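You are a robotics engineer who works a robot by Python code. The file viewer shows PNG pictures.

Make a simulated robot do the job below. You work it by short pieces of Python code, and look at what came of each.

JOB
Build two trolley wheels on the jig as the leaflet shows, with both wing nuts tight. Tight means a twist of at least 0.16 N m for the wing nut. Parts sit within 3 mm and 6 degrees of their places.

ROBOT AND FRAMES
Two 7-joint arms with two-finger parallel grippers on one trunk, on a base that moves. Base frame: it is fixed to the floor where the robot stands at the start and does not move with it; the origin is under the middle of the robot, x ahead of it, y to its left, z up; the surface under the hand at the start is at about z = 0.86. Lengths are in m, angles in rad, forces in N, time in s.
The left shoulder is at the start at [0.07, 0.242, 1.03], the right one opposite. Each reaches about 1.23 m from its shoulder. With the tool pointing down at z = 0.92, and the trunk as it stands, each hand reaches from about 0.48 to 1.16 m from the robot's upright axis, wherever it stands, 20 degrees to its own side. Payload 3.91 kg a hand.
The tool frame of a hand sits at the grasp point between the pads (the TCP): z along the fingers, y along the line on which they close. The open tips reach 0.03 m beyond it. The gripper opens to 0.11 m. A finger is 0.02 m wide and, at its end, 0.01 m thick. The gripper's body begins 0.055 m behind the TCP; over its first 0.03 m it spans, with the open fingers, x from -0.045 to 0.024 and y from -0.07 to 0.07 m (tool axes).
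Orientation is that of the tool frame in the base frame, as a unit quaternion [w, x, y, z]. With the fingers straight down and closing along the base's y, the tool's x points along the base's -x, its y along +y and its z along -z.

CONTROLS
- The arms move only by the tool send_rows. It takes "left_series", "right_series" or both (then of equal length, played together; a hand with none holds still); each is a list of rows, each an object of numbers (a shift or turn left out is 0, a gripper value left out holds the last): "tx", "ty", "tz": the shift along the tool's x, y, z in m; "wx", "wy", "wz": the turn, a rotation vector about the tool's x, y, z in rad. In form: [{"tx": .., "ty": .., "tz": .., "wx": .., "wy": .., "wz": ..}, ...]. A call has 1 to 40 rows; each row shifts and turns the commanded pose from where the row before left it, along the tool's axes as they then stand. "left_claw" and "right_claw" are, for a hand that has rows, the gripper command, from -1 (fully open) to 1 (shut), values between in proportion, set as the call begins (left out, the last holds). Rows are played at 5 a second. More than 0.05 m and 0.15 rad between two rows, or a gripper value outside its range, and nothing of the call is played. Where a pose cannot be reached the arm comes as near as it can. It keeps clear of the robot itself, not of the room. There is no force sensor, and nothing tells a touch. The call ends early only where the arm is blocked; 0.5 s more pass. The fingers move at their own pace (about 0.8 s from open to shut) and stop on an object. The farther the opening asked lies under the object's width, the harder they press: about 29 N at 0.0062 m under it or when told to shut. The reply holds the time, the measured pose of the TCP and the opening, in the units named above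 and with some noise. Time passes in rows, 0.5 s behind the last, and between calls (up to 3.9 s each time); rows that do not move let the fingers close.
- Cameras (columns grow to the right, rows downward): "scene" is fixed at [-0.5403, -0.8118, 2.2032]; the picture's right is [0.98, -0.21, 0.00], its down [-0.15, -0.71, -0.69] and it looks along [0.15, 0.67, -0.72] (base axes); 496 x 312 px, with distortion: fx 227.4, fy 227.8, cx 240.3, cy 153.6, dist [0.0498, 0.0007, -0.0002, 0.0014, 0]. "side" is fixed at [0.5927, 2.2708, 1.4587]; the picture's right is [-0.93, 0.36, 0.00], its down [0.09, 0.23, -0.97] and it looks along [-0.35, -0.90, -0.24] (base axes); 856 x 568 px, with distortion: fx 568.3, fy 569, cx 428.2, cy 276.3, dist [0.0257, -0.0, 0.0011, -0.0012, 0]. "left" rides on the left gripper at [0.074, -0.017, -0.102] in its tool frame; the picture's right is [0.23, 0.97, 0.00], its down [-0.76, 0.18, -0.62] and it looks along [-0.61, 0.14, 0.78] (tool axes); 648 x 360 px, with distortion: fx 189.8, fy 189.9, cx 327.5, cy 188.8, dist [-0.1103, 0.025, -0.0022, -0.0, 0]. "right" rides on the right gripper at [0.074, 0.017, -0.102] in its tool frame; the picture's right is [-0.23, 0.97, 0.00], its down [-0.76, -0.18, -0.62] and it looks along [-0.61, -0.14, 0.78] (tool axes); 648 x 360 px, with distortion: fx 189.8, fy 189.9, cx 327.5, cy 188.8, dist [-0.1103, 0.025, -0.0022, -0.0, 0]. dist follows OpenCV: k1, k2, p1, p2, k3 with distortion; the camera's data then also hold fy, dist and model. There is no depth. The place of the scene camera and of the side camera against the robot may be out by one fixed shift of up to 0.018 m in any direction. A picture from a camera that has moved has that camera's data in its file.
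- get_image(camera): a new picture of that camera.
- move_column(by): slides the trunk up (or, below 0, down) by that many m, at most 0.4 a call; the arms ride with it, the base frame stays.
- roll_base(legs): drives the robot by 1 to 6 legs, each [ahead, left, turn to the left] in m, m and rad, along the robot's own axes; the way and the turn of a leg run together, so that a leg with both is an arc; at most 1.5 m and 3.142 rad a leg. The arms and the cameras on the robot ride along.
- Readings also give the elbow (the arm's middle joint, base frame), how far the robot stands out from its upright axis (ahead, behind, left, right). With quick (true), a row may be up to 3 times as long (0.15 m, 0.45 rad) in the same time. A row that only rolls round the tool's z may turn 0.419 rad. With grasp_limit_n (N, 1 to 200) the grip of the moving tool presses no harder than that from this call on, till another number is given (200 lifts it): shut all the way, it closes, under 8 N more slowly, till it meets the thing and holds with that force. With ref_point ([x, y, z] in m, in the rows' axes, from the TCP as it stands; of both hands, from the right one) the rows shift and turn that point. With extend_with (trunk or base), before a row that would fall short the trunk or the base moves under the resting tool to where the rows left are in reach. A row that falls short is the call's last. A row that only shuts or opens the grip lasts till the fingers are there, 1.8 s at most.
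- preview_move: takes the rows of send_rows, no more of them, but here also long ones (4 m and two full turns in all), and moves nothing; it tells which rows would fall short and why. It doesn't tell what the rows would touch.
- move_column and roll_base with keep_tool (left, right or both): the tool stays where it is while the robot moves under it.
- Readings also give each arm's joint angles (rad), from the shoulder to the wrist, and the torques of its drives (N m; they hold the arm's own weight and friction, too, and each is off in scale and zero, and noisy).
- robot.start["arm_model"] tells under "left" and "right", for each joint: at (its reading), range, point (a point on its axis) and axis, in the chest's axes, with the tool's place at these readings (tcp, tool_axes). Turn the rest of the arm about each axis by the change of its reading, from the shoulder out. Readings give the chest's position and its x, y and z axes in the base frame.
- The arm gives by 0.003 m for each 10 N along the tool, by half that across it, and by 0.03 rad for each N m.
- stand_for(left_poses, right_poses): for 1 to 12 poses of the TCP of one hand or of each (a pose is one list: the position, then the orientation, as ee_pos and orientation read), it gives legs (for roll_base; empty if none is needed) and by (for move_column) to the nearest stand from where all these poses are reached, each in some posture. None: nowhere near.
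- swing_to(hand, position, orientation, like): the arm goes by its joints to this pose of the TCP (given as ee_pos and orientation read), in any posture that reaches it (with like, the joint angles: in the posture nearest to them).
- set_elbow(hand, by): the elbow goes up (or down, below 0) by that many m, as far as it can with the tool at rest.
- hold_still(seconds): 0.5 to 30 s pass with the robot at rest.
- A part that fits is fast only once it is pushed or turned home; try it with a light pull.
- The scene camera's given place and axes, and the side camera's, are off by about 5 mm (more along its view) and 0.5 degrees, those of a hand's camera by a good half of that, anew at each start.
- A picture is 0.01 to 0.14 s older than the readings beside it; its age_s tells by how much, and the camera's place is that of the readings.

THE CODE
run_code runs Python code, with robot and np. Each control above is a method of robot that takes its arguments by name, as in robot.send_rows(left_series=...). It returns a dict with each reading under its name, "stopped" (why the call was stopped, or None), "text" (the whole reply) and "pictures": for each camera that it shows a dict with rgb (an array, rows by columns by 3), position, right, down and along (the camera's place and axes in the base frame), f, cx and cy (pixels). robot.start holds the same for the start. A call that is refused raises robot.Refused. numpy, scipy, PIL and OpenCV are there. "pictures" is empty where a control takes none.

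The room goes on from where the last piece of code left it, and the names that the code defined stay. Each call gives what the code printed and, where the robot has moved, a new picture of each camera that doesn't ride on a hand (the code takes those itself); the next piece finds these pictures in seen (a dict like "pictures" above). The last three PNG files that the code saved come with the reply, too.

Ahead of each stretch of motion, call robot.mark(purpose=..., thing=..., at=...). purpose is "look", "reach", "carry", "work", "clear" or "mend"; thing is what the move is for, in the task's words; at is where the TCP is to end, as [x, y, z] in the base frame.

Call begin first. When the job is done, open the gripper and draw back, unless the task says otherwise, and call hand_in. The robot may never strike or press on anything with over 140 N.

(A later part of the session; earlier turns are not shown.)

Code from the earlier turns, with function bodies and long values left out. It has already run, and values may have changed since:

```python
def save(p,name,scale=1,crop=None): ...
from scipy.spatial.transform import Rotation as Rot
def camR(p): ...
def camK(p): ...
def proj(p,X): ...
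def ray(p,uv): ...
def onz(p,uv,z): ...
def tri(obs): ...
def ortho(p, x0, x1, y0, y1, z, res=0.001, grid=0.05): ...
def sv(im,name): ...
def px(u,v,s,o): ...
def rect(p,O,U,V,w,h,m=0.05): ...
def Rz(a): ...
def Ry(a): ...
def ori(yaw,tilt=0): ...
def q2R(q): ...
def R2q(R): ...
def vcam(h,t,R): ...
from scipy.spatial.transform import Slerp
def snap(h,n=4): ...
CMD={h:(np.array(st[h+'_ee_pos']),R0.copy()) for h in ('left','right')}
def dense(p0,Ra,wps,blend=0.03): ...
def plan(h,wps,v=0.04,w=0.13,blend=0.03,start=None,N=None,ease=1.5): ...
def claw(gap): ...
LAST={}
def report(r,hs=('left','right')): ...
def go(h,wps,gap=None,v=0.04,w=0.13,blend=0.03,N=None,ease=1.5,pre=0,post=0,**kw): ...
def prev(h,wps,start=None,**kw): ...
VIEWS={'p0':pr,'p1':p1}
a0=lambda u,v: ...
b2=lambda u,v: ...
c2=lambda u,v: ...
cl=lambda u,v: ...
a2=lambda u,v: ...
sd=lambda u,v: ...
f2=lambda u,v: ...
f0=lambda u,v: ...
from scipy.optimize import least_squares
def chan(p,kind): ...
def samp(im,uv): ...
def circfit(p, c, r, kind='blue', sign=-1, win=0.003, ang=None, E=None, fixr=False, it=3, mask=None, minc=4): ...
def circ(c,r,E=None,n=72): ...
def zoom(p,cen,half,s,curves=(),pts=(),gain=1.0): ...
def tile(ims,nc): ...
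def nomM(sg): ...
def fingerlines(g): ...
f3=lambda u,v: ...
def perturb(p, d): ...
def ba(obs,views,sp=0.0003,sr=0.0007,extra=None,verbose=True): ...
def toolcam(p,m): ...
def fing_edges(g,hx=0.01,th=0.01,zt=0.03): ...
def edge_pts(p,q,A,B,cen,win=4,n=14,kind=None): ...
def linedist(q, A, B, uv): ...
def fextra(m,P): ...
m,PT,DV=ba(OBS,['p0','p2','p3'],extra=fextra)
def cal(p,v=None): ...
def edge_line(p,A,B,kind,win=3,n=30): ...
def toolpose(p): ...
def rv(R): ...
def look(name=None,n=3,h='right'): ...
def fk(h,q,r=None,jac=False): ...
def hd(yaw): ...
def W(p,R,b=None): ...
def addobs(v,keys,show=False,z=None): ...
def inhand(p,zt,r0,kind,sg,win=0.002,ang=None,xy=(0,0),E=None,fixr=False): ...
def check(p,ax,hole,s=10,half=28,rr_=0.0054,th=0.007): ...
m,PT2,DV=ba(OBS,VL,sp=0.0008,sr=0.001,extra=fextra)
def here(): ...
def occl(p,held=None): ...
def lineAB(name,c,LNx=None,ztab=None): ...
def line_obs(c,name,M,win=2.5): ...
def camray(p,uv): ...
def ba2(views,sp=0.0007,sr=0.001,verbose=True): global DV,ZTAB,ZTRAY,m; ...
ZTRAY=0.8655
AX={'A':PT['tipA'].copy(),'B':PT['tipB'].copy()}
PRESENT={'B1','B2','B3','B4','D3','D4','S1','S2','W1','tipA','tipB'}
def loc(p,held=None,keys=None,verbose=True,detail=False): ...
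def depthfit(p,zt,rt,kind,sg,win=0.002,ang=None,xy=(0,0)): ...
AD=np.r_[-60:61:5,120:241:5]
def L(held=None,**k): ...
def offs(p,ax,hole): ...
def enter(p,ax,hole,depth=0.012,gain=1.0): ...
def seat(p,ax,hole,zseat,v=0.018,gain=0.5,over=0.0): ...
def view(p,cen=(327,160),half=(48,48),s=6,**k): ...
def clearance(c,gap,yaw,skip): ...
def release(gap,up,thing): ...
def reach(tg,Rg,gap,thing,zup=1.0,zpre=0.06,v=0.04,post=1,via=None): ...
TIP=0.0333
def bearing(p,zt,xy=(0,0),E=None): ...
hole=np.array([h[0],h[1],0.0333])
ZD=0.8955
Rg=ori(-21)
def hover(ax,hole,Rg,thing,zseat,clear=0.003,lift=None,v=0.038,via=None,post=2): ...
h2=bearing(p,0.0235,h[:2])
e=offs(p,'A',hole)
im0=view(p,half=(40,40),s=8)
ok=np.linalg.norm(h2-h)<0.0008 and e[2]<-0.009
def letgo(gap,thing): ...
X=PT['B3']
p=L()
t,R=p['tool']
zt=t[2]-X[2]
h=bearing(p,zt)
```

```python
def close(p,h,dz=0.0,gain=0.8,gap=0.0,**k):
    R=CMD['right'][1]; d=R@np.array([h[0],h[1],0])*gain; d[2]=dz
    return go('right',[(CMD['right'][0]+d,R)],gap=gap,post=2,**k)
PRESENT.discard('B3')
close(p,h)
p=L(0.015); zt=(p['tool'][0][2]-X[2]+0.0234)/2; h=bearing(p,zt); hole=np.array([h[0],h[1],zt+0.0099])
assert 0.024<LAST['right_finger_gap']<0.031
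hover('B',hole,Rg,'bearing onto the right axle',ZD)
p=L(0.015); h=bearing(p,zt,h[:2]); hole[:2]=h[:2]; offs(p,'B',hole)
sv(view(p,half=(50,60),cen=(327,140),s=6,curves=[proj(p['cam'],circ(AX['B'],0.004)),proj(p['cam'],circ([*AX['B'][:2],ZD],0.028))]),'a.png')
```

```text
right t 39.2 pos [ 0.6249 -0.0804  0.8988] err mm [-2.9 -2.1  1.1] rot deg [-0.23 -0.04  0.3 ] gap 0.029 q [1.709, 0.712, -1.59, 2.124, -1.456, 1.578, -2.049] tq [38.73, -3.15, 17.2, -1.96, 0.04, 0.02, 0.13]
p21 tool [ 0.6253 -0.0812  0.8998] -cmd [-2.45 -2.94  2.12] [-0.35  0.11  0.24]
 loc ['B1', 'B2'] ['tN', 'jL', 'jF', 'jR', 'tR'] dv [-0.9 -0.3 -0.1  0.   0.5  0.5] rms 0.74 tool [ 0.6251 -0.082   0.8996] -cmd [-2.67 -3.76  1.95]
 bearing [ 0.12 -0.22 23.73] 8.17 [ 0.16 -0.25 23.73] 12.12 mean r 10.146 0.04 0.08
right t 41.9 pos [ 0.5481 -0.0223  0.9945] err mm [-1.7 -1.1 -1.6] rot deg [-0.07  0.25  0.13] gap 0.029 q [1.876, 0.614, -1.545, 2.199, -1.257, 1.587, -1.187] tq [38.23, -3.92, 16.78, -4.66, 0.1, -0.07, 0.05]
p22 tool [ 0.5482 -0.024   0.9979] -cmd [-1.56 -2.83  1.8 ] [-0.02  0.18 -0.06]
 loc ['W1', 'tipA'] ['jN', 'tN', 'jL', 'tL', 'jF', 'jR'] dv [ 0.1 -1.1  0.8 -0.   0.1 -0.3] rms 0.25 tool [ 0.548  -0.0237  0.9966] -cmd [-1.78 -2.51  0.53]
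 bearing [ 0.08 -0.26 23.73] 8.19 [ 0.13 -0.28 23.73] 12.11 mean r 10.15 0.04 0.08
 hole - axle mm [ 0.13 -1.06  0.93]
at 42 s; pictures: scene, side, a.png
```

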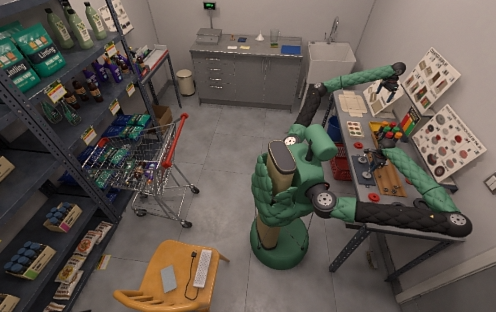

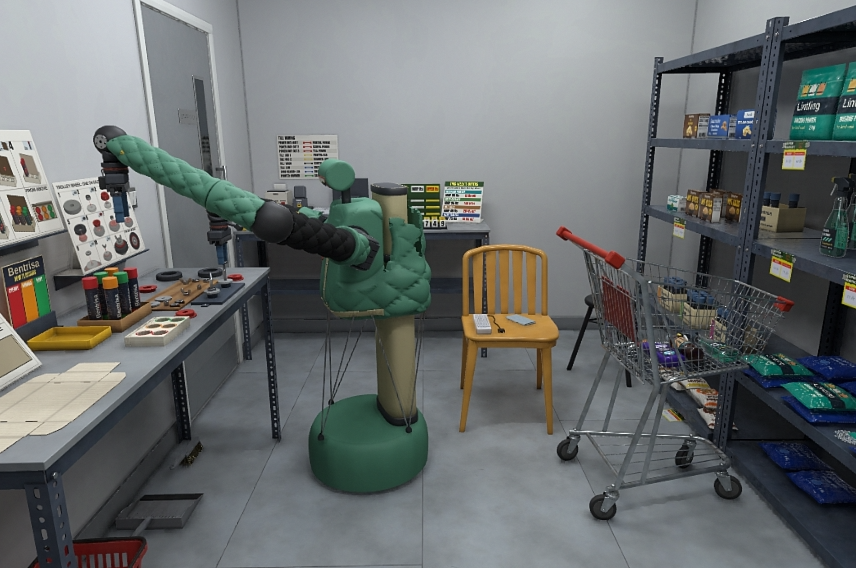

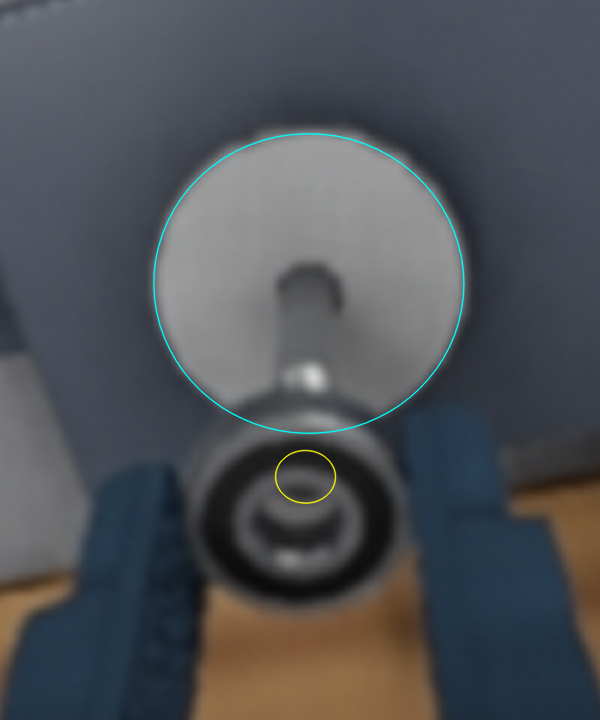

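```python
def enter(p,ax,hole,depth=0.012,gain=0.85):
    e=offs(p,ax,hole); c0,Rg=CMD['right']; c1=c0-gain*np.array([e[0],e[1],0])
    rows1,end=plan('right',[(c1+[0,0,-max(e[2]-0.0025,0.0)],Rg)],N=1,ease=0)
    rows2,end=plan('right',[(c1+[0,0,-e[2]-depth],Rg)],v=0.005,ease=1.5,start=end)
    r=robot.send_rows(right_series=rows1+rows2); CMD['right']=end; report(r,('right',)); return r
enter(p,'B',hole)
p=L(0.015); h2=bearing(p,zt,h[:2]); e=offs(p,'B',hole); im0=view(p,half=(40,40),s=8)
ok=np.linalg.norm(h2-h)<0.0008 and e[2]<-0.009
print(ok)
if ok:
    seat(p,'B',hole,ZD+0.0005,gain=0.6)
    p=L(0.015); bearing(p,zt,h[:2]); offs(p,'B',hole)
sv(tile([im0,view(p,half=(40,40),s=8)],2),'a.png')
```

```text
hole - axle mm [ 0.13 -1.06  0.93]
right t 43.4 pos [ 0.5475 -0.0229  0.9838] err mm [-2.2 -2.6  0.6] rot deg [-0.16  0.38  0.13] gap 0.029 q [1.862, 0.613, -1.553, 2.203, -1.274, 1.58, -1.183] tq [37.66, -3.01, 15.87, -5.31, -0.76, -0.08, 0.19]
p23 tool [ 0.5471 -0.0214  0.9859] -cmd [-2.57 -1.17  2.67] [-0.1   0.38  0.12]
 loc ['S2', 'W1', 'tipA'] ['jN', 'tN', 'jL', 'tL', 'jF', 'jR'] dv [-0.4  0.5  0.9 -0.5 -0.5  0.4] rms 0.44 tool [ 0.5477 -0.0224  0.9855] -cmd [-1.99 -2.11  2.29]
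 bearing [ 0.06 -0.28 23.73] 8.21 [ 0.15 -0.27 23.73] 12.11 mean r 10.164 0.06 0.08
 hole - axle mm [ -0.3    0.18 -10.24]
True
 hole - axle mm [ -0.3    0.18 -10.24]
right t 45.0 pos [ 0.5478 -0.0217  0.9285] err mm [-2.1 -1.3  1.2] rot deg [-0.16  0.38  0.13] gap 0.029 q [1.808, 0.614, -1.607, 2.229, -1.361, 1.532, -1.169] tq [36.23, -2.87, 14.82, -4.18, -0.77, -0.21, 0.22]
p24 tool [ 0.5461 -0.0223  0.9293] -cmd [-3.74 -1.91  1.98] [-0.06  0.31  0.11]
 loc [] ['jN', 'tN', 'jL', 'tL', 'jF', 'jR'] dv [ 0.5  1.3  0.3 -0.3  0.   0.4] rms 0.3 tool [ 0.5474 -0.0225  0.9299] -cmd [-2.5  -2.18  2.56]
 bearing [ 0.04 -0.24 23.73] 8.21 [ 0.11 -0.32 23.73] 12.15 mean r 10.181 0.04 0.08
 hole - axle mm [-5.800e-01  4.000e-02 -6.583e+01]
at 45 s; pictures: scene, side, a.png
```

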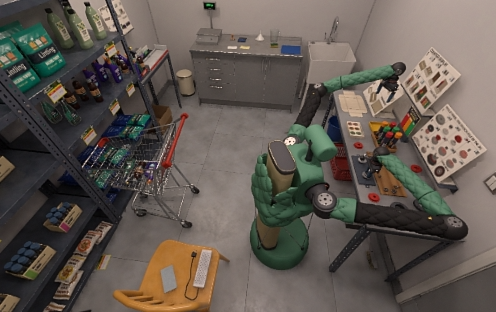

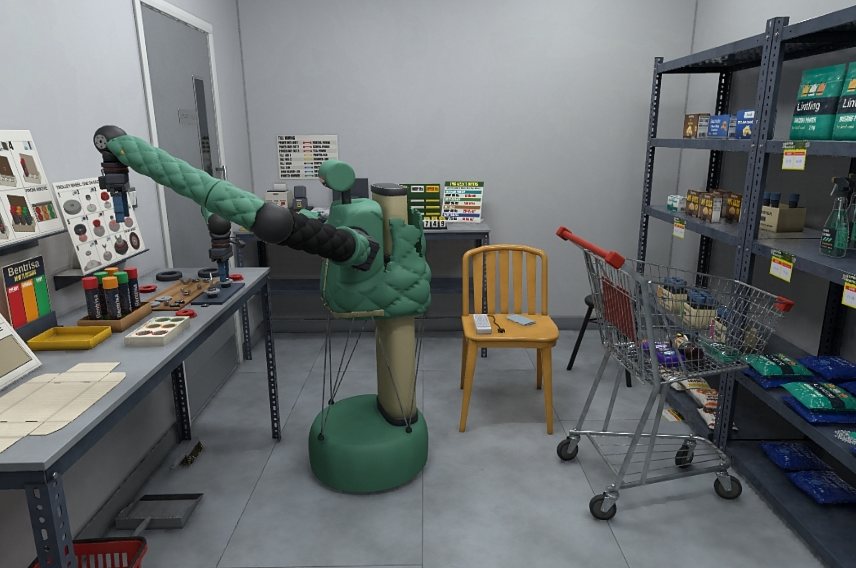

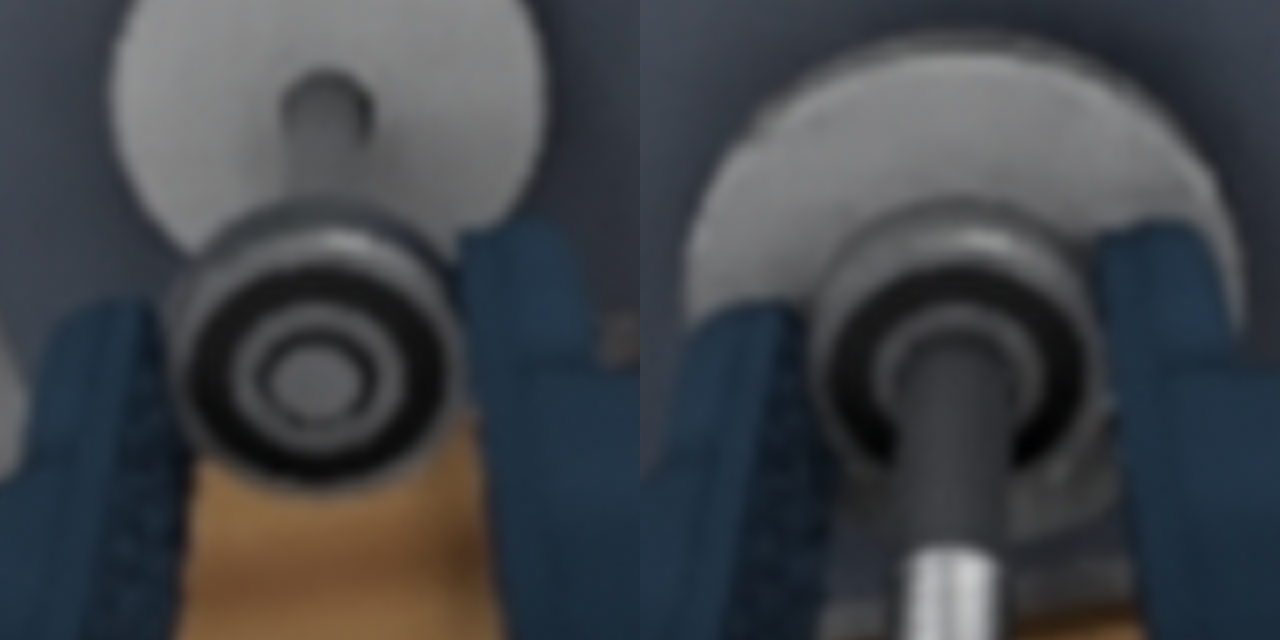

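```python
def CAM(v): return VIEWS[v].get('cam') or cal(VIEWS[v],v)
def multicirc(views,c0,r0,kind,sign,win=0.003,angf=None,it=3,verbose=True,fixz=False):
    x=np.r_[c0,r0]
    for k in range(it):
        D=[]
        for v in views:
            c=CAM(v); ang=None
            if angf is not None:
                a=np.degrees(np.arctan2(*(c['position']-x[:3])[1::-1])); ang=a+np.array(angf)
            f=circfit(c,x[:3],x[3],kind,sign,win if k==0 else 0.0018,ang=ang,it=1,mask=occl(VIEWS[v]))
            if f: D.append((c,ray(c,f['pts']),v))
        def res(x):
            z=c0[2] if fixz else x[2]; out=[]
            for c,d,v in D:
                t=(z-c['position'][2])/d[:,2]; Q=c['position']+d*t[:,None]; out.append((np.linalg.norm(Q[:,:2]-x[:2],axis=1)-x[3]))
            return np.concatenate(out)
        o=least_squares(res,x,loss='cauchy',f_scale=0.0003,x_scale=0.001); x=o.x
    if verbose: print(np.round(x[:3],4),'dia',round(x[3]*2e3,2),'mad',round(np.median(np.abs(o.fun))*1e3,2),len(o.fun),[d[2] for d in D])
    return x
HRx,e=tri([(CAM('p2'),f3(423,273)),(CAM('p6'),f3(408,261)),(CAM('p8'),f3(424,334)),(CAM('p9'),f3(374,396)),(CAM('p12'),f3(285,360))]); print(HRx,e)
HLx,e=tri([(CAM('p2'),f3(1105,129)),(CAM('p12'),f3(969,218)),(CAM('p0'),f3(1186,44))]); print(HLx,e)
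vr=['p2','p6','p7','p8','p9','p12','p14','p24']; vl=['p2','p12','p13','p14','p17','p19']
HR={}; HL={}
for H,X,vs in((HR,HRx,vr),(HL,HLx,vl)):
    H['hole']=multicirc(vs,X,0.0085,'r',1,0.002)
    X=H['hole'][:3]
    H['top']=multicirc(vs,X,0.029,'r',1,0.003,angf=np.arange(110,251,5),fixz=True) if 0 else multicirc(vs,X,0.029,'red',-1,0.003,angf=np.r_[-50:51:5,130:231:5],fixz=True)
    H['fl']=multicirc(vs,[X[0],X[1],0.861],0.035,'red',-1,0.003,angf=np.arange(-80,81,5))
ims=[]
for H,vs in((HR,['p6','p9','p24']),(HL,['p2','p12','p19'])):
    for v in vs:
        c=CAM(v); ims.append(zoom(c,proj(c,H['hole'][:3]),48,5,[proj(c,circ(x[:3],x[3])) for x in H.values()]))
sv(tile(ims,3),'a.png')
```

```text
[ 0.50595486 -0.17996125  0.87470694] [array([-0.08,  0.15]), array([-0.32, -0.4 ]), array([0.36, 0.25]), array([-0.2 , -0.03]), array([ 0.2 , -0.03])]
[0.68552653 0.28119479 0.87372203] [array([ 0.36, -0.47]), array([-0.02,  0.33]), array([-0.27,  0.12])]
[ 0.5065 -0.1812  0.8739] dia 16.2 mad 0.24 576 ['p2', 'p6', 'p7', 'p8', 'p9', 'p12', 'p14', 'p24']
[ 0.5065 -0.1808  0.8739] dia 56.88 mad 0.3 336 ['p2', 'p6', 'p7', 'p8', 'p9', 'p12', 'p14', 'p24']
[ 0.5064 -0.1813  0.8603] dia 69.28 mad 0.24 264 ['p2', 'p6', 'p7', 'p8', 'p9', 'p12', 'p14', 'p24']
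[0.6862 0.2809 0.8741] dia 16.64 mad 0.24 432 ['p2', 'p12', 'p13', 'p14', 'p17', 'p19']
[0.6859 0.2806 0.8745] dia 56.91 mad 0.28 252 ['p2', 'p12', 'p13', 'p14', 'p17', 'p19']
[0.6863 0.2809 0.8602] dia 69.32 mad 0.23 198 ['p2', 'p12', 'p13', 'p14', 'p17', 'p19']
at 45 s; pictures: a.png
```

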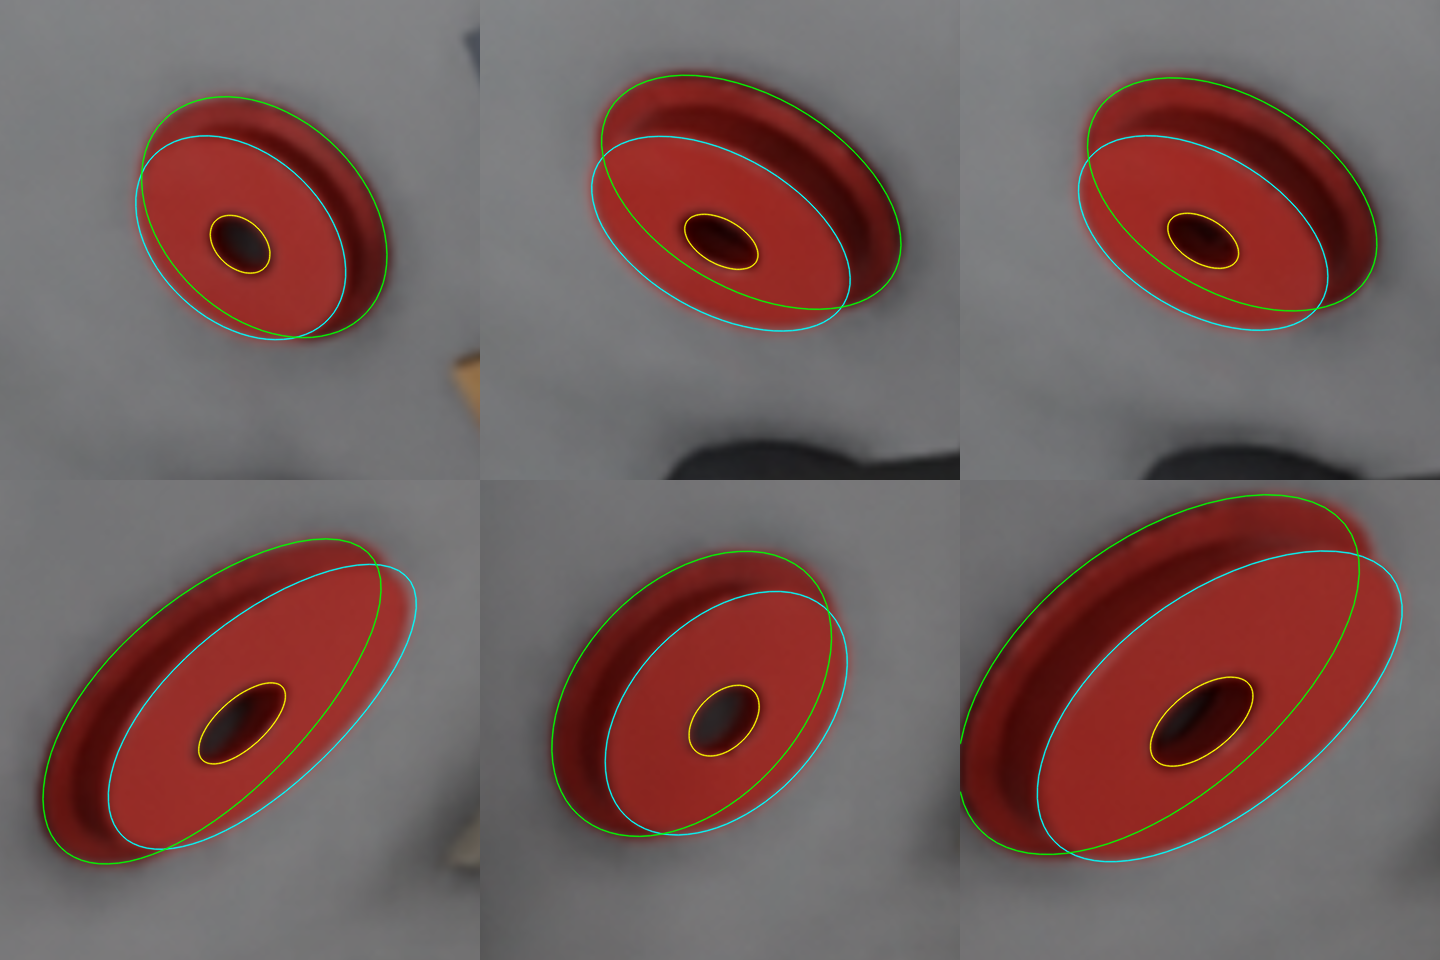

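```python
letgo(0.072,'bearing')
XH=np.array([0.5064,-0.1812,0.8741])
reach([XH[0],XH[1],0.899],Rg,None,'hub half, flange down (step 3)',zup=1.01,zpre=0.10)
p=L(); t,R=p['tool']; zt=t[2]-XH[2]
def hubdown(p,zt,xy=(0,0)):
    a=inhand(p,zt,0.0083,'r',1,0.003,xy=xy); b=inhand(p,zt,0.0285,'r',-1,0.002,xy=a['c'][:2],ang=AD)
    print(' hub',np.round(a['c']*1e3,2),round(a['r']*2e3,2),np.round(b['c']*1e3,2),round(b['r']*2e3,2),round(a['mad']*1e3,2),round(b['mad']*1e3,2)); return a['c']
h=hubdown(p,zt); save(p,'b.png',2)
```

```text
right t 46.2 pos [ 0.5493 -0.0222  0.9275] err mm [-0.6 -1.8  0.2] rot deg [-0.36 -0.05  0.27] gap 0.0727 q [1.808, 0.613, -1.609, 2.231, -1.367, 1.532, -1.168] tq [38.48, -3.16, 16.23, -2.43, 0.04, -0.05, 0.16]
right t 49.4 pos [ 0.5069 -0.1801  0.8969] err mm [-1.5 -0.4  0.5] rot deg [-0.36 -0.05  0.27] gap 0.0727 q [1.77, 0.979, -1.628, 2.424, -1.428, 1.56, -1.335] tq [29.85, -5.89, 14.66, -1.77, -0.02, -0.14, 0.12]
p25 tool [ 0.5058 -0.1803  0.8984] -cmd [-2.61 -0.61  1.95] [-0.19 -0.01  0.1 ]
 loc ['S1'] ['tN', 'jF', 'tF', 'jR'] dv [-1.   0.8  0.8 -0.2 -0.3 -0. ] rms 0.72 tool [ 0.5061 -0.1818  0.8983] -cmd [-2.27 -2.12  1.86]
 hub [-0.2   0.13 24.16] 17.21 [-0.14  0.29 24.16] 57.57 0.12 0.12
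at 49 s; pictures: scene, side, b.png
```

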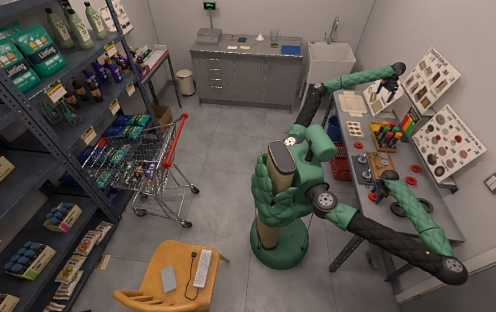

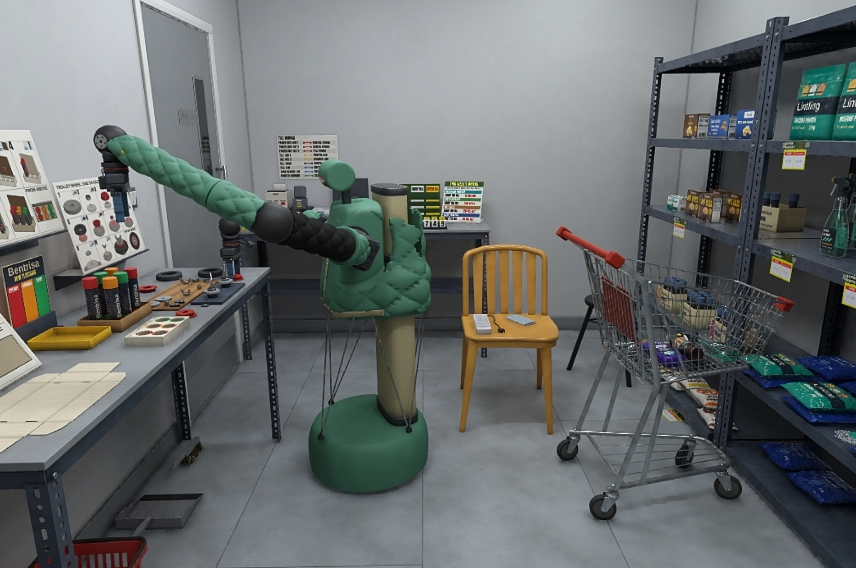

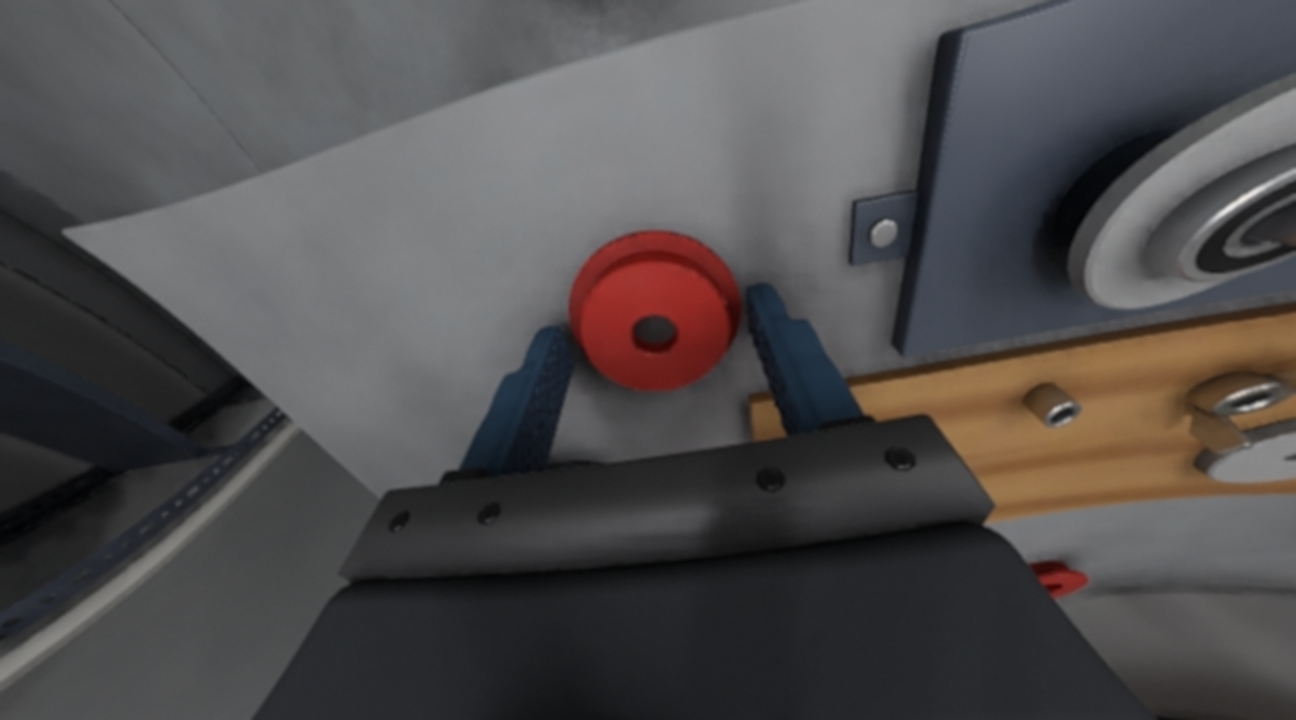

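```python
close(p,h,gain=0)
p=L(0.035); zt=(p['tool'][0][2]-XH[2]+zt)/2; h=hubdown(p,zt); hole=np.array([h[0],h[1],zt+0.0144])
assert 0.052<LAST['right_finger_gap']<0.060
def carry_down(ax,hole,Rg,thing,zstop,zseat,clear=0.006,via=None,v=0.038):
    tg=AX[ax]+[0,0,clear]-Rg@hole; fin=np.array([AX[ax][0],AX[ax][1],zseat])-Rg@hole
    robot.mark(purpose='carry',thing=thing,at=np.round(fin,4).tolist())
    p=here(); R1=CMD['right'][1]; d=tg-(p if via is None else via[-1][0]); d[2]=0; u=d/np.linalg.norm(d)
    Rm=Slerp([0,1],Rot.from_matrix([R1,Rg]))(0.25).as_matrix()
    wp=via if via is not None else [W(p+[0,0,0.025],R1,0.01),W((p[0],p[1],tg[2]+0.008),Rm,0.05)]
    rows1,end=plan('right',wp+[W(tg-u*0.02+[0,0,0.012],Rg,0.015),W(tg,Rg)],v=v,ease=3)
    rows2,end=plan('right',[W(fin+[0,0,zstop-zseat],Rg)],v=0.016,ease=2.5,start=end)
    r=robot.send_rows(right_series=rows1+rows2); CMD['right']=end; report(r,('right',)); return r
ZB=0.9055
carry_down('B',hole,Rg,'hub half onto the right axle',ZB+0.005,0.898)
p=L(0.035); h=hubdown(p,zt,h[:2]); offs(p,'B',hole)
sv(view(p,half=(60,60),s=7),'a.png')
```

```text
right t 50.6 pos [ 0.5066 -0.18    0.8968] err mm [-1.8 -0.3  0.4] rot deg [ 0.09 -0.13  0.27] gap 0.0561 q [1.768, 0.981, -1.627, 2.426, -1.426, 1.557, -1.337] tq [29.17, -6.82, 14.91, -1.97, 0.14, -0.14, 0.11]
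p26 tool [ 0.5062 -0.1811  0.8969] -cmd [-2.2  -1.38  0.54] [ 0.09 -0.    0.14]
 loc ['S1'] ['tN', 'jF', 'tF', 'jR'] dv [-0.3  0.7 -0.1 -0.3  0.1 -0.1] rms 0.79 tool [ 0.5065 -0.1816  0.8975] -cmd [-1.93 -1.89  1.07]
 hub [-0.04 -0.39 23.76] 17.22 [-0.03 -0.04 23.76] 57.68 0.12 0.14
right t 54.5 pos [ 0.5489 -0.0218  0.9463] err mm [-0.8 -0.8  0.2] rot deg [-0.09  0.13  0.02] gap 0.0561 q [1.827, 0.614, -1.595, 2.224, -1.335, 1.543, -1.173] tq [38.21, -3.83, 16.88, -3.69, -0.13, -0.15, 0.14]
p27 tool [ 0.548  -0.0226  0.9468] -cmd [-1.68 -1.65  0.69] [-0.03  0.34  0.13]
 loc ['S2'] ['jN', 'tN', 'jL', 'tL', 'jF', 'jR'] dv [ 0.4  0.5 -0.4 -0.4  0.3  0.5] rms 0.5 tool [ 0.5484 -0.0224  0.9474] -cmd [-1.32 -1.43  1.36]
 hub [-0.4  -0.42 23.76] 17.77 [-0.81 -0.52 23.76] 59.2 0.18 0.15
 hole - axle mm [  0.48   0.06 -52.82]
at 54 s; pictures: scene, side, a.png
```

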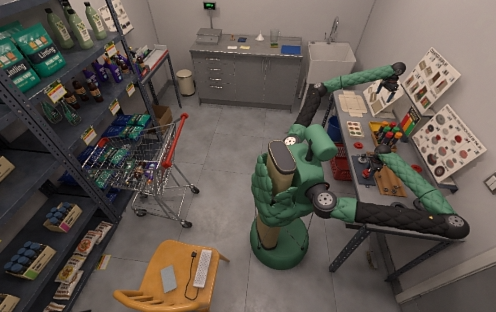

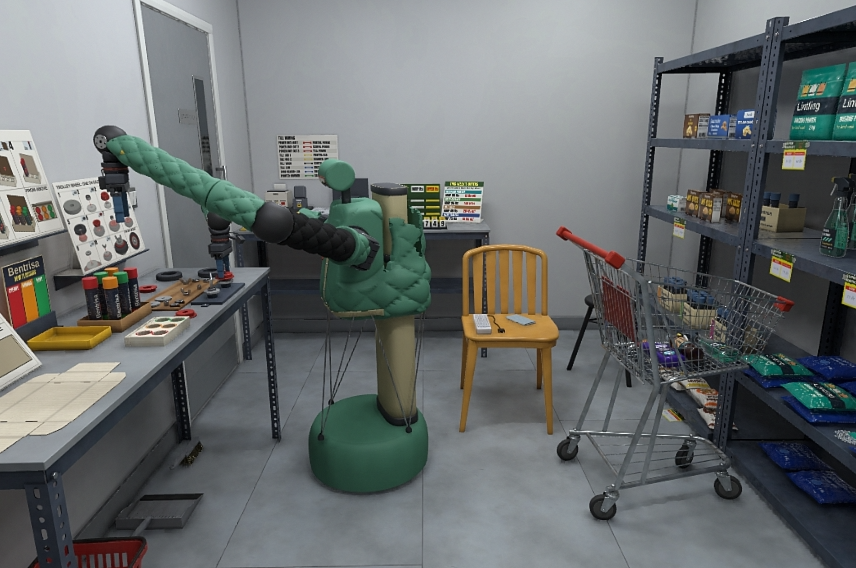

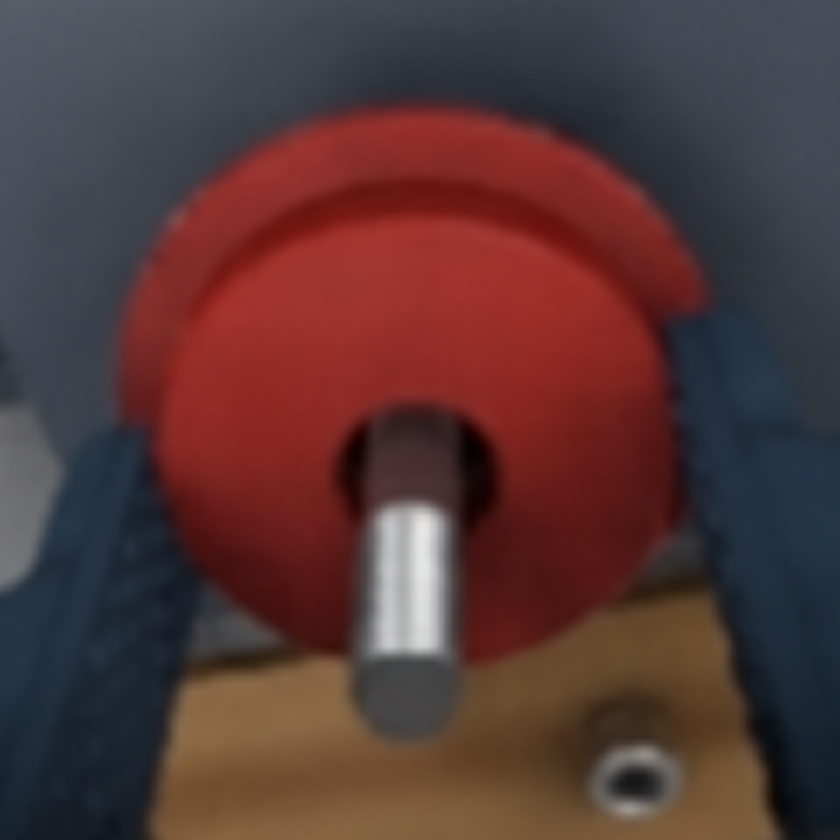

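```python
pa=VIEWS['p26']; q=toolcam(p,m)
cv=[proj(q,circ([0,-0.0002,0.0238],0.0288)),proj(q,circ([0,-0.0002,0.0238],0.0086)),proj(q,circ([0,-0.0002,0.0382],0.035))]
sv(tile([view(pa,half=(50,50),s=7,cen=(327,155),curves=cv),view(p,half=(50,50),s=7,cen=(327,155),curves=cv)],2),'a.png')
```

```text
at 54 s; pictures: a.png
```

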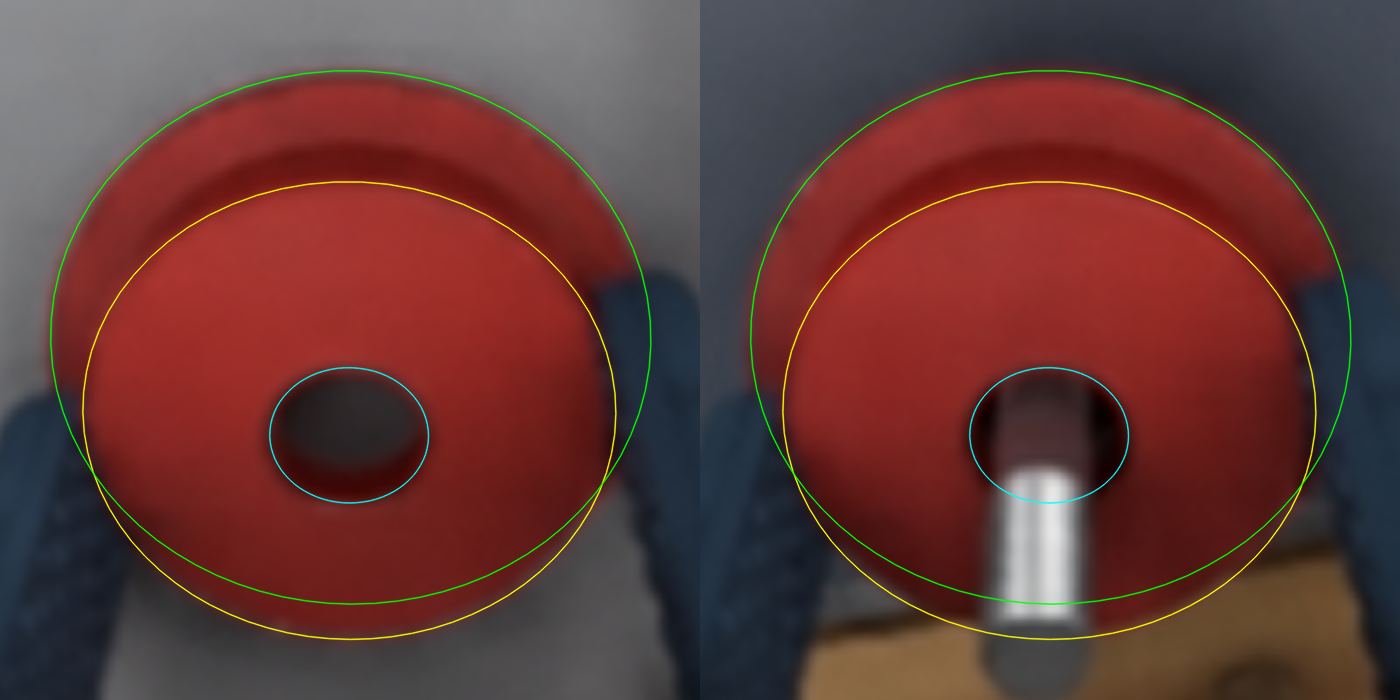

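```python
seat(p,'B',hole,0.898,v=0.004,gain=0.8,over=0.001)
p=L(0.035); offs(p,'B',hole); print('hub bottom',(p['tool'][0]+p['tool'][1]@hole)[2])
sv(view(p,half=(50,50),s=7,cen=(327,155),curves=cv),'a.png')
```

```text
hole - axle mm [  0.48   0.06 -52.82]
right t 55.8 pos [ 0.548  -0.0217  0.9342] err mm [-1.3 -0.7  0.4] rot deg [-0.11  0.02  0.02] gap 0.0561 q [1.813, 0.614, -1.604, 2.229, -1.358, 1.536, -1.169] tq [34.01, -4.36, 13.44, -2.41, 0.07, -0.25, 0.22]
p28 tool [ 0.5469 -0.0221  0.9361] -cmd [-2.4  -1.12  2.34] [-0.01  0.17 -0.02]
 loc [] ['jN', 'tN', 'jL', 'tL', 'jF', 'jR'] dv [ 0.2  1.2  0.2 -0.4  0.2  0.1] rms 0.39 tool [ 0.5479 -0.0225  0.9368] -cmd [-1.39 -1.51  2.97]
 hole - axle mm [ 1.300e-01 -6.000e-02 -6.349e+01]
hub bottom 0.8985918759742486
at 56 s; pictures: scene, side, a.png
```

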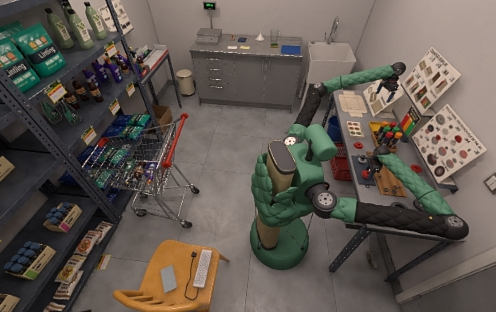

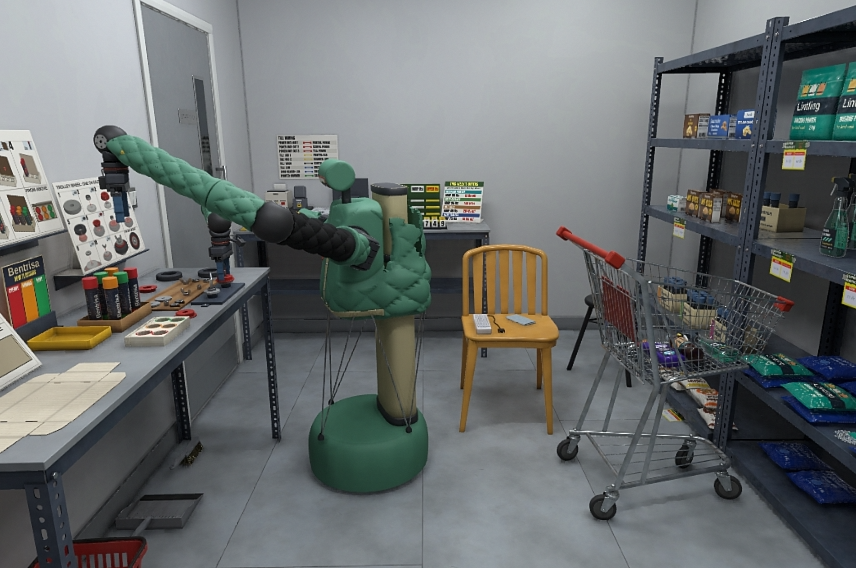

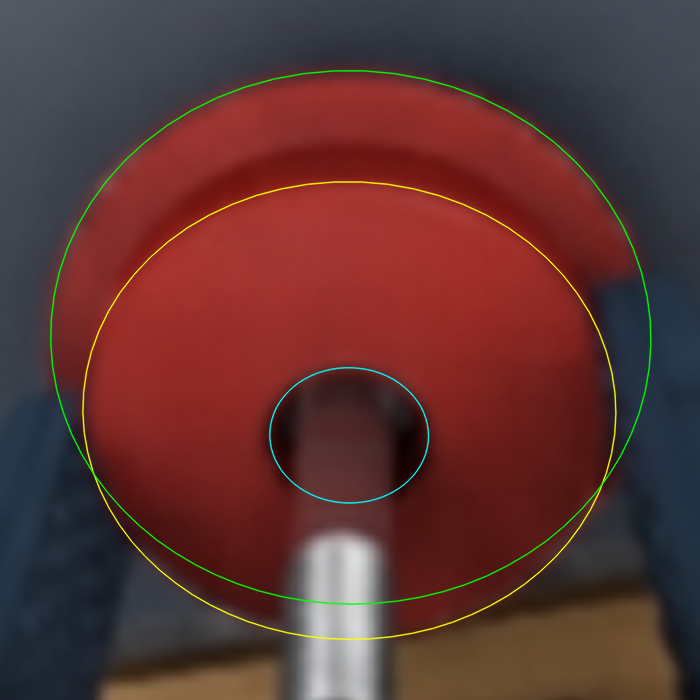

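```python
robot.mark(purpose='work',thing='press the hub half home',at=np.round(here()+[0,0,-0.002],4).tolist())
go('right',[(CMD['right'][0]+[0,0,-0.0025],Rg)])
p=L(0.035); print('hub bottom',(p['tool'][0]+p['tool'][1]@hole)[2])
sv(view(p,half=(50,50),s=7,cen=(327,155),curves=cv),'a.png')
```

```text
right t 56.2 pos [ 0.548  -0.0216  0.9342] err mm [-1.3 -0.6  2.9] rot deg [-0.11  0.02  0.02] gap 0.0561 q [1.812, 0.613, -1.604, 2.227, -1.358, 1.536, -1.169] tq [31.82, -5.1, 11.29, -2.05, 0.04, -0.3, -0.01]
p29 tool [ 0.5468 -0.022   0.9361] -cmd [-2.51 -1.02  4.78] [-0.07  0.17 -0.02]
 loc [] ['jN', 'tN', 'jL', 'tL', 'jF', 'jR'] dv [ 0.2  1.2  0.3 -0.3  0.1  0. ] rms 0.38 tool [ 0.5478 -0.0225  0.9366] -cmd [-1.45 -1.46  5.33]
hub bottom 0.8984558609672003
at 56 s; pictures: scene, side, a.png
```

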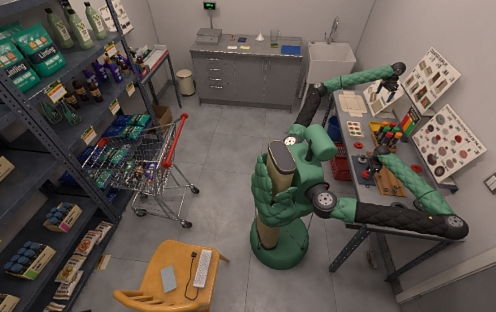

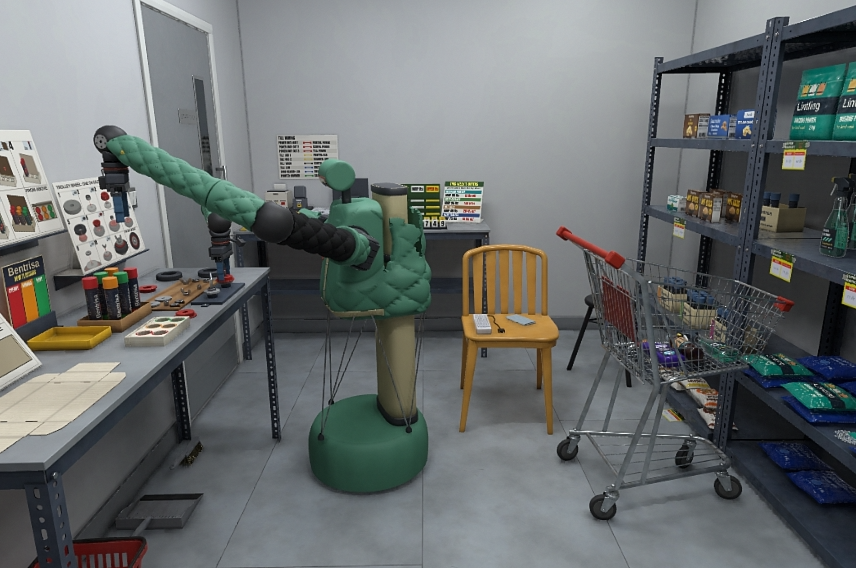

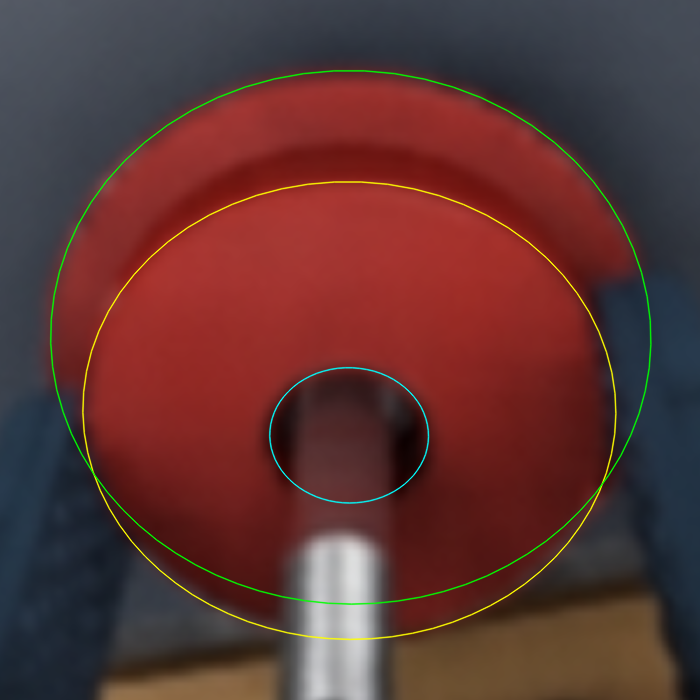

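```python
def letgo(gap,thing,dz=0.0):
    p=here(); robot.mark(purpose='clear',thing=thing,at=np.round(p+[0,0,dz],4).tolist())
    return go('right',[(CMD['right'][0]+[0,0,dz],CMD['right'][1])],gap=gap,N=1,ease=0)
letgo(0.072,'hub half',0.004)
XH=np.array([0.6862,0.2809,0.8741]); pp=here()
via=[W((pp[0],pp[1],1.012),Rg,0.035),W((XH[0]-0.01,XH[1]-0.02,1.005),Rg,0.06)]
rp=prev('right',via+[W([XH[0],XH[1],0.8992],Rg)])
if 'every row is in reach' in rp['text']:
    reach([XH[0],XH[1],0.8992],Rg,None,'hub half, flange down (step 3)',via=via)
    p=L(); t,R=p['tool']; zt=t[2]-XH[2]; h=hubdown(p,zt); save(p,'b.png',2)
```

```text
right t 57.1 pos [ 0.5469 -0.0224  0.9348] err mm [-2.4 -1.4 -0.5] rot deg [-0.23  0.04  0.02] gap 0.0716 q [1.812, 0.613, -1.604, 2.229, -1.358, 1.536, -1.168] tq [38.19, -2.9, 16.28, -2.68, -0.01, -0.11, 0.06]
14 every row is in reach
right t 61.0 pos [0.6852 0.2809 0.896 ] err mm [-3.  -1.5 -0.6] rot deg [-0.23  0.04  0.02] gap 0.0716 q [1.747, 0.023, -1.653, 1.538, -1.4, 1.497, -1.276] tq [47.48, 1.92, 19.37, -1.36, 0.03, -0.15, 0.11]
p30 tool [0.6857 0.2827 0.8974] -cmd [-2.54  0.33  0.79] [-0.08  0.15  0.05]
 loc [] ['jN', 'tN', 'jL', 'jF', 'tR'] dv [-0.8  0.5 -0.2  0.   0.  -0.1] rms 0.3 tool [0.6854 0.2819 0.8978] -cmd [-2.8  -0.5   1.21]
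 hub [-1.73 -0.05 23.71] 17.4 [-1.75  0.09 23.71] 58.22 0.15 0.2
at 61 s; pictures: scene, side, b.png
```

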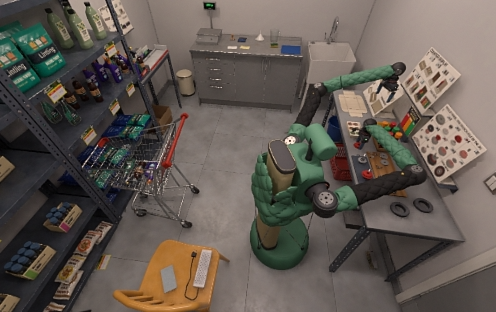

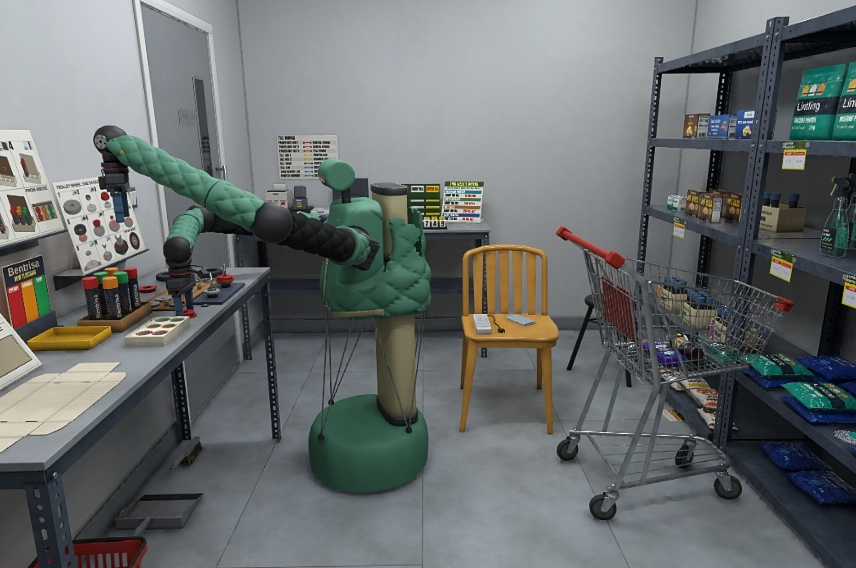

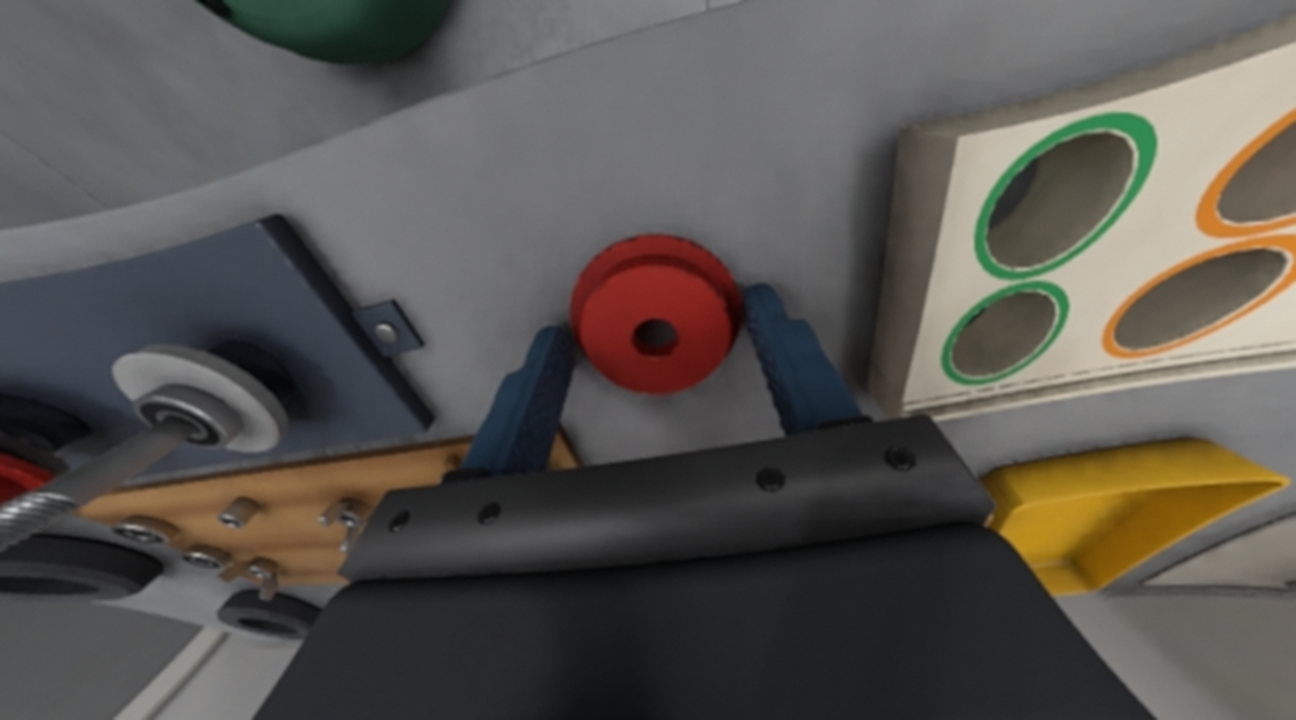

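```python
close(p,h,dz=0.0008,gain=0.6)
p=L(0.035); zt=p['tool'][0][2]-XH[2]; h=hubdown(p,zt); 
assert 0.052<LAST['right_finger_gap']<0.060
f,Xs=depthfit(p,zt,0.0288,'r',-1,0.002,AD,h[:2]); zt=(zt+Xs[2])/2; h=hubdown(p,zt)
hole=np.array([h[0],h[1]+0.00015,zt+0.0144]); print(hole)
carry_down('A',hole,Rg,'hub half onto the left axle',ZB+0.005,0.8985)
p=L(0.035); offs(p,'A',hole)
cv=[proj(q,circ([h[0],h[1],zt],0.0288)),proj(q,circ([h[0],h[1],zt],0.0086)),proj(q,circ(hole,0.035))]
sv(view(p,half=(55,60),s=7,cen=(327,160),curves=cv+[proj(p['cam'],circ(AX['A'],0.004))]),'a.png')
```

```text
right t 62.2 pos [0.6864 0.2802 0.8979] err mm [-2.8 -1.8  0.5] rot deg [-0.2   0.15  0.02] gap 0.0553 q [1.747, 0.023, -1.651, 1.534, -1.398, 1.499, -1.278] tq [46.74, 1.88, 18.75, -2.87, 0.15, -0.24, 0.08]
p31 tool [0.6873 0.2801 0.8983] -cmd [-1.84 -1.9   0.86] [-0.14  0.22  0.03]
 loc [] ['jN', 'tN', 'jL', 'jF', 'tF', 'tR'] dv [ 0.3 -1.3 -1.1  0.2  0.   0.1] rms 0.47 tool [0.6861 0.2813 0.8983] -cmd [-3.06 -0.66  0.93]
 hub [-0.42 -0.48 24.23] 17.25 [-0.48 -0.3  24.23] 57.83 0.16 0.18
 in hand at given depth [-0.48 -0.3  24.23] r 28.92 mad 0.18 n 46 | by size [-0.18 -0.22 23.74]
 hub [-0.27 -0.44 23.99] 17.2 [-0.33 -0.26 23.99] 57.71 0.17 0.17
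[-0.00026599 -0.000288    0.03838871]
right t 66.0 pos [0.5988 0.1119 0.9456] err mm [-1.6 -2.  -0.7] rot deg [-0.09  0.13  0.02] gap 0.0553 q [1.815, 0.346, -1.6, 1.974, -1.346, 1.529, -1.157] tq [42.49, -0.93, 17.73, -2.75, -0.03, -0.22, 0.15]
p32 tool [0.5994 0.1125 0.9476] -cmd [-0.97 -1.39  1.27] [-0.01  0.32  0.07]
 loc [] ['jN', 'tN', 'jL', 'tL', 'jR', 'tR'] dv [-0.6 -0.6 -0.3  0.1  0.2 -0. ] rms 1.4 tool [0.5985 0.1124 0.9474] -cmd [-1.89 -1.49  1.14]
 hole - axle mm [-1.000e-01  1.000e-02 -5.304e+01]
at 66 s; pictures: scene, side, a.png
```

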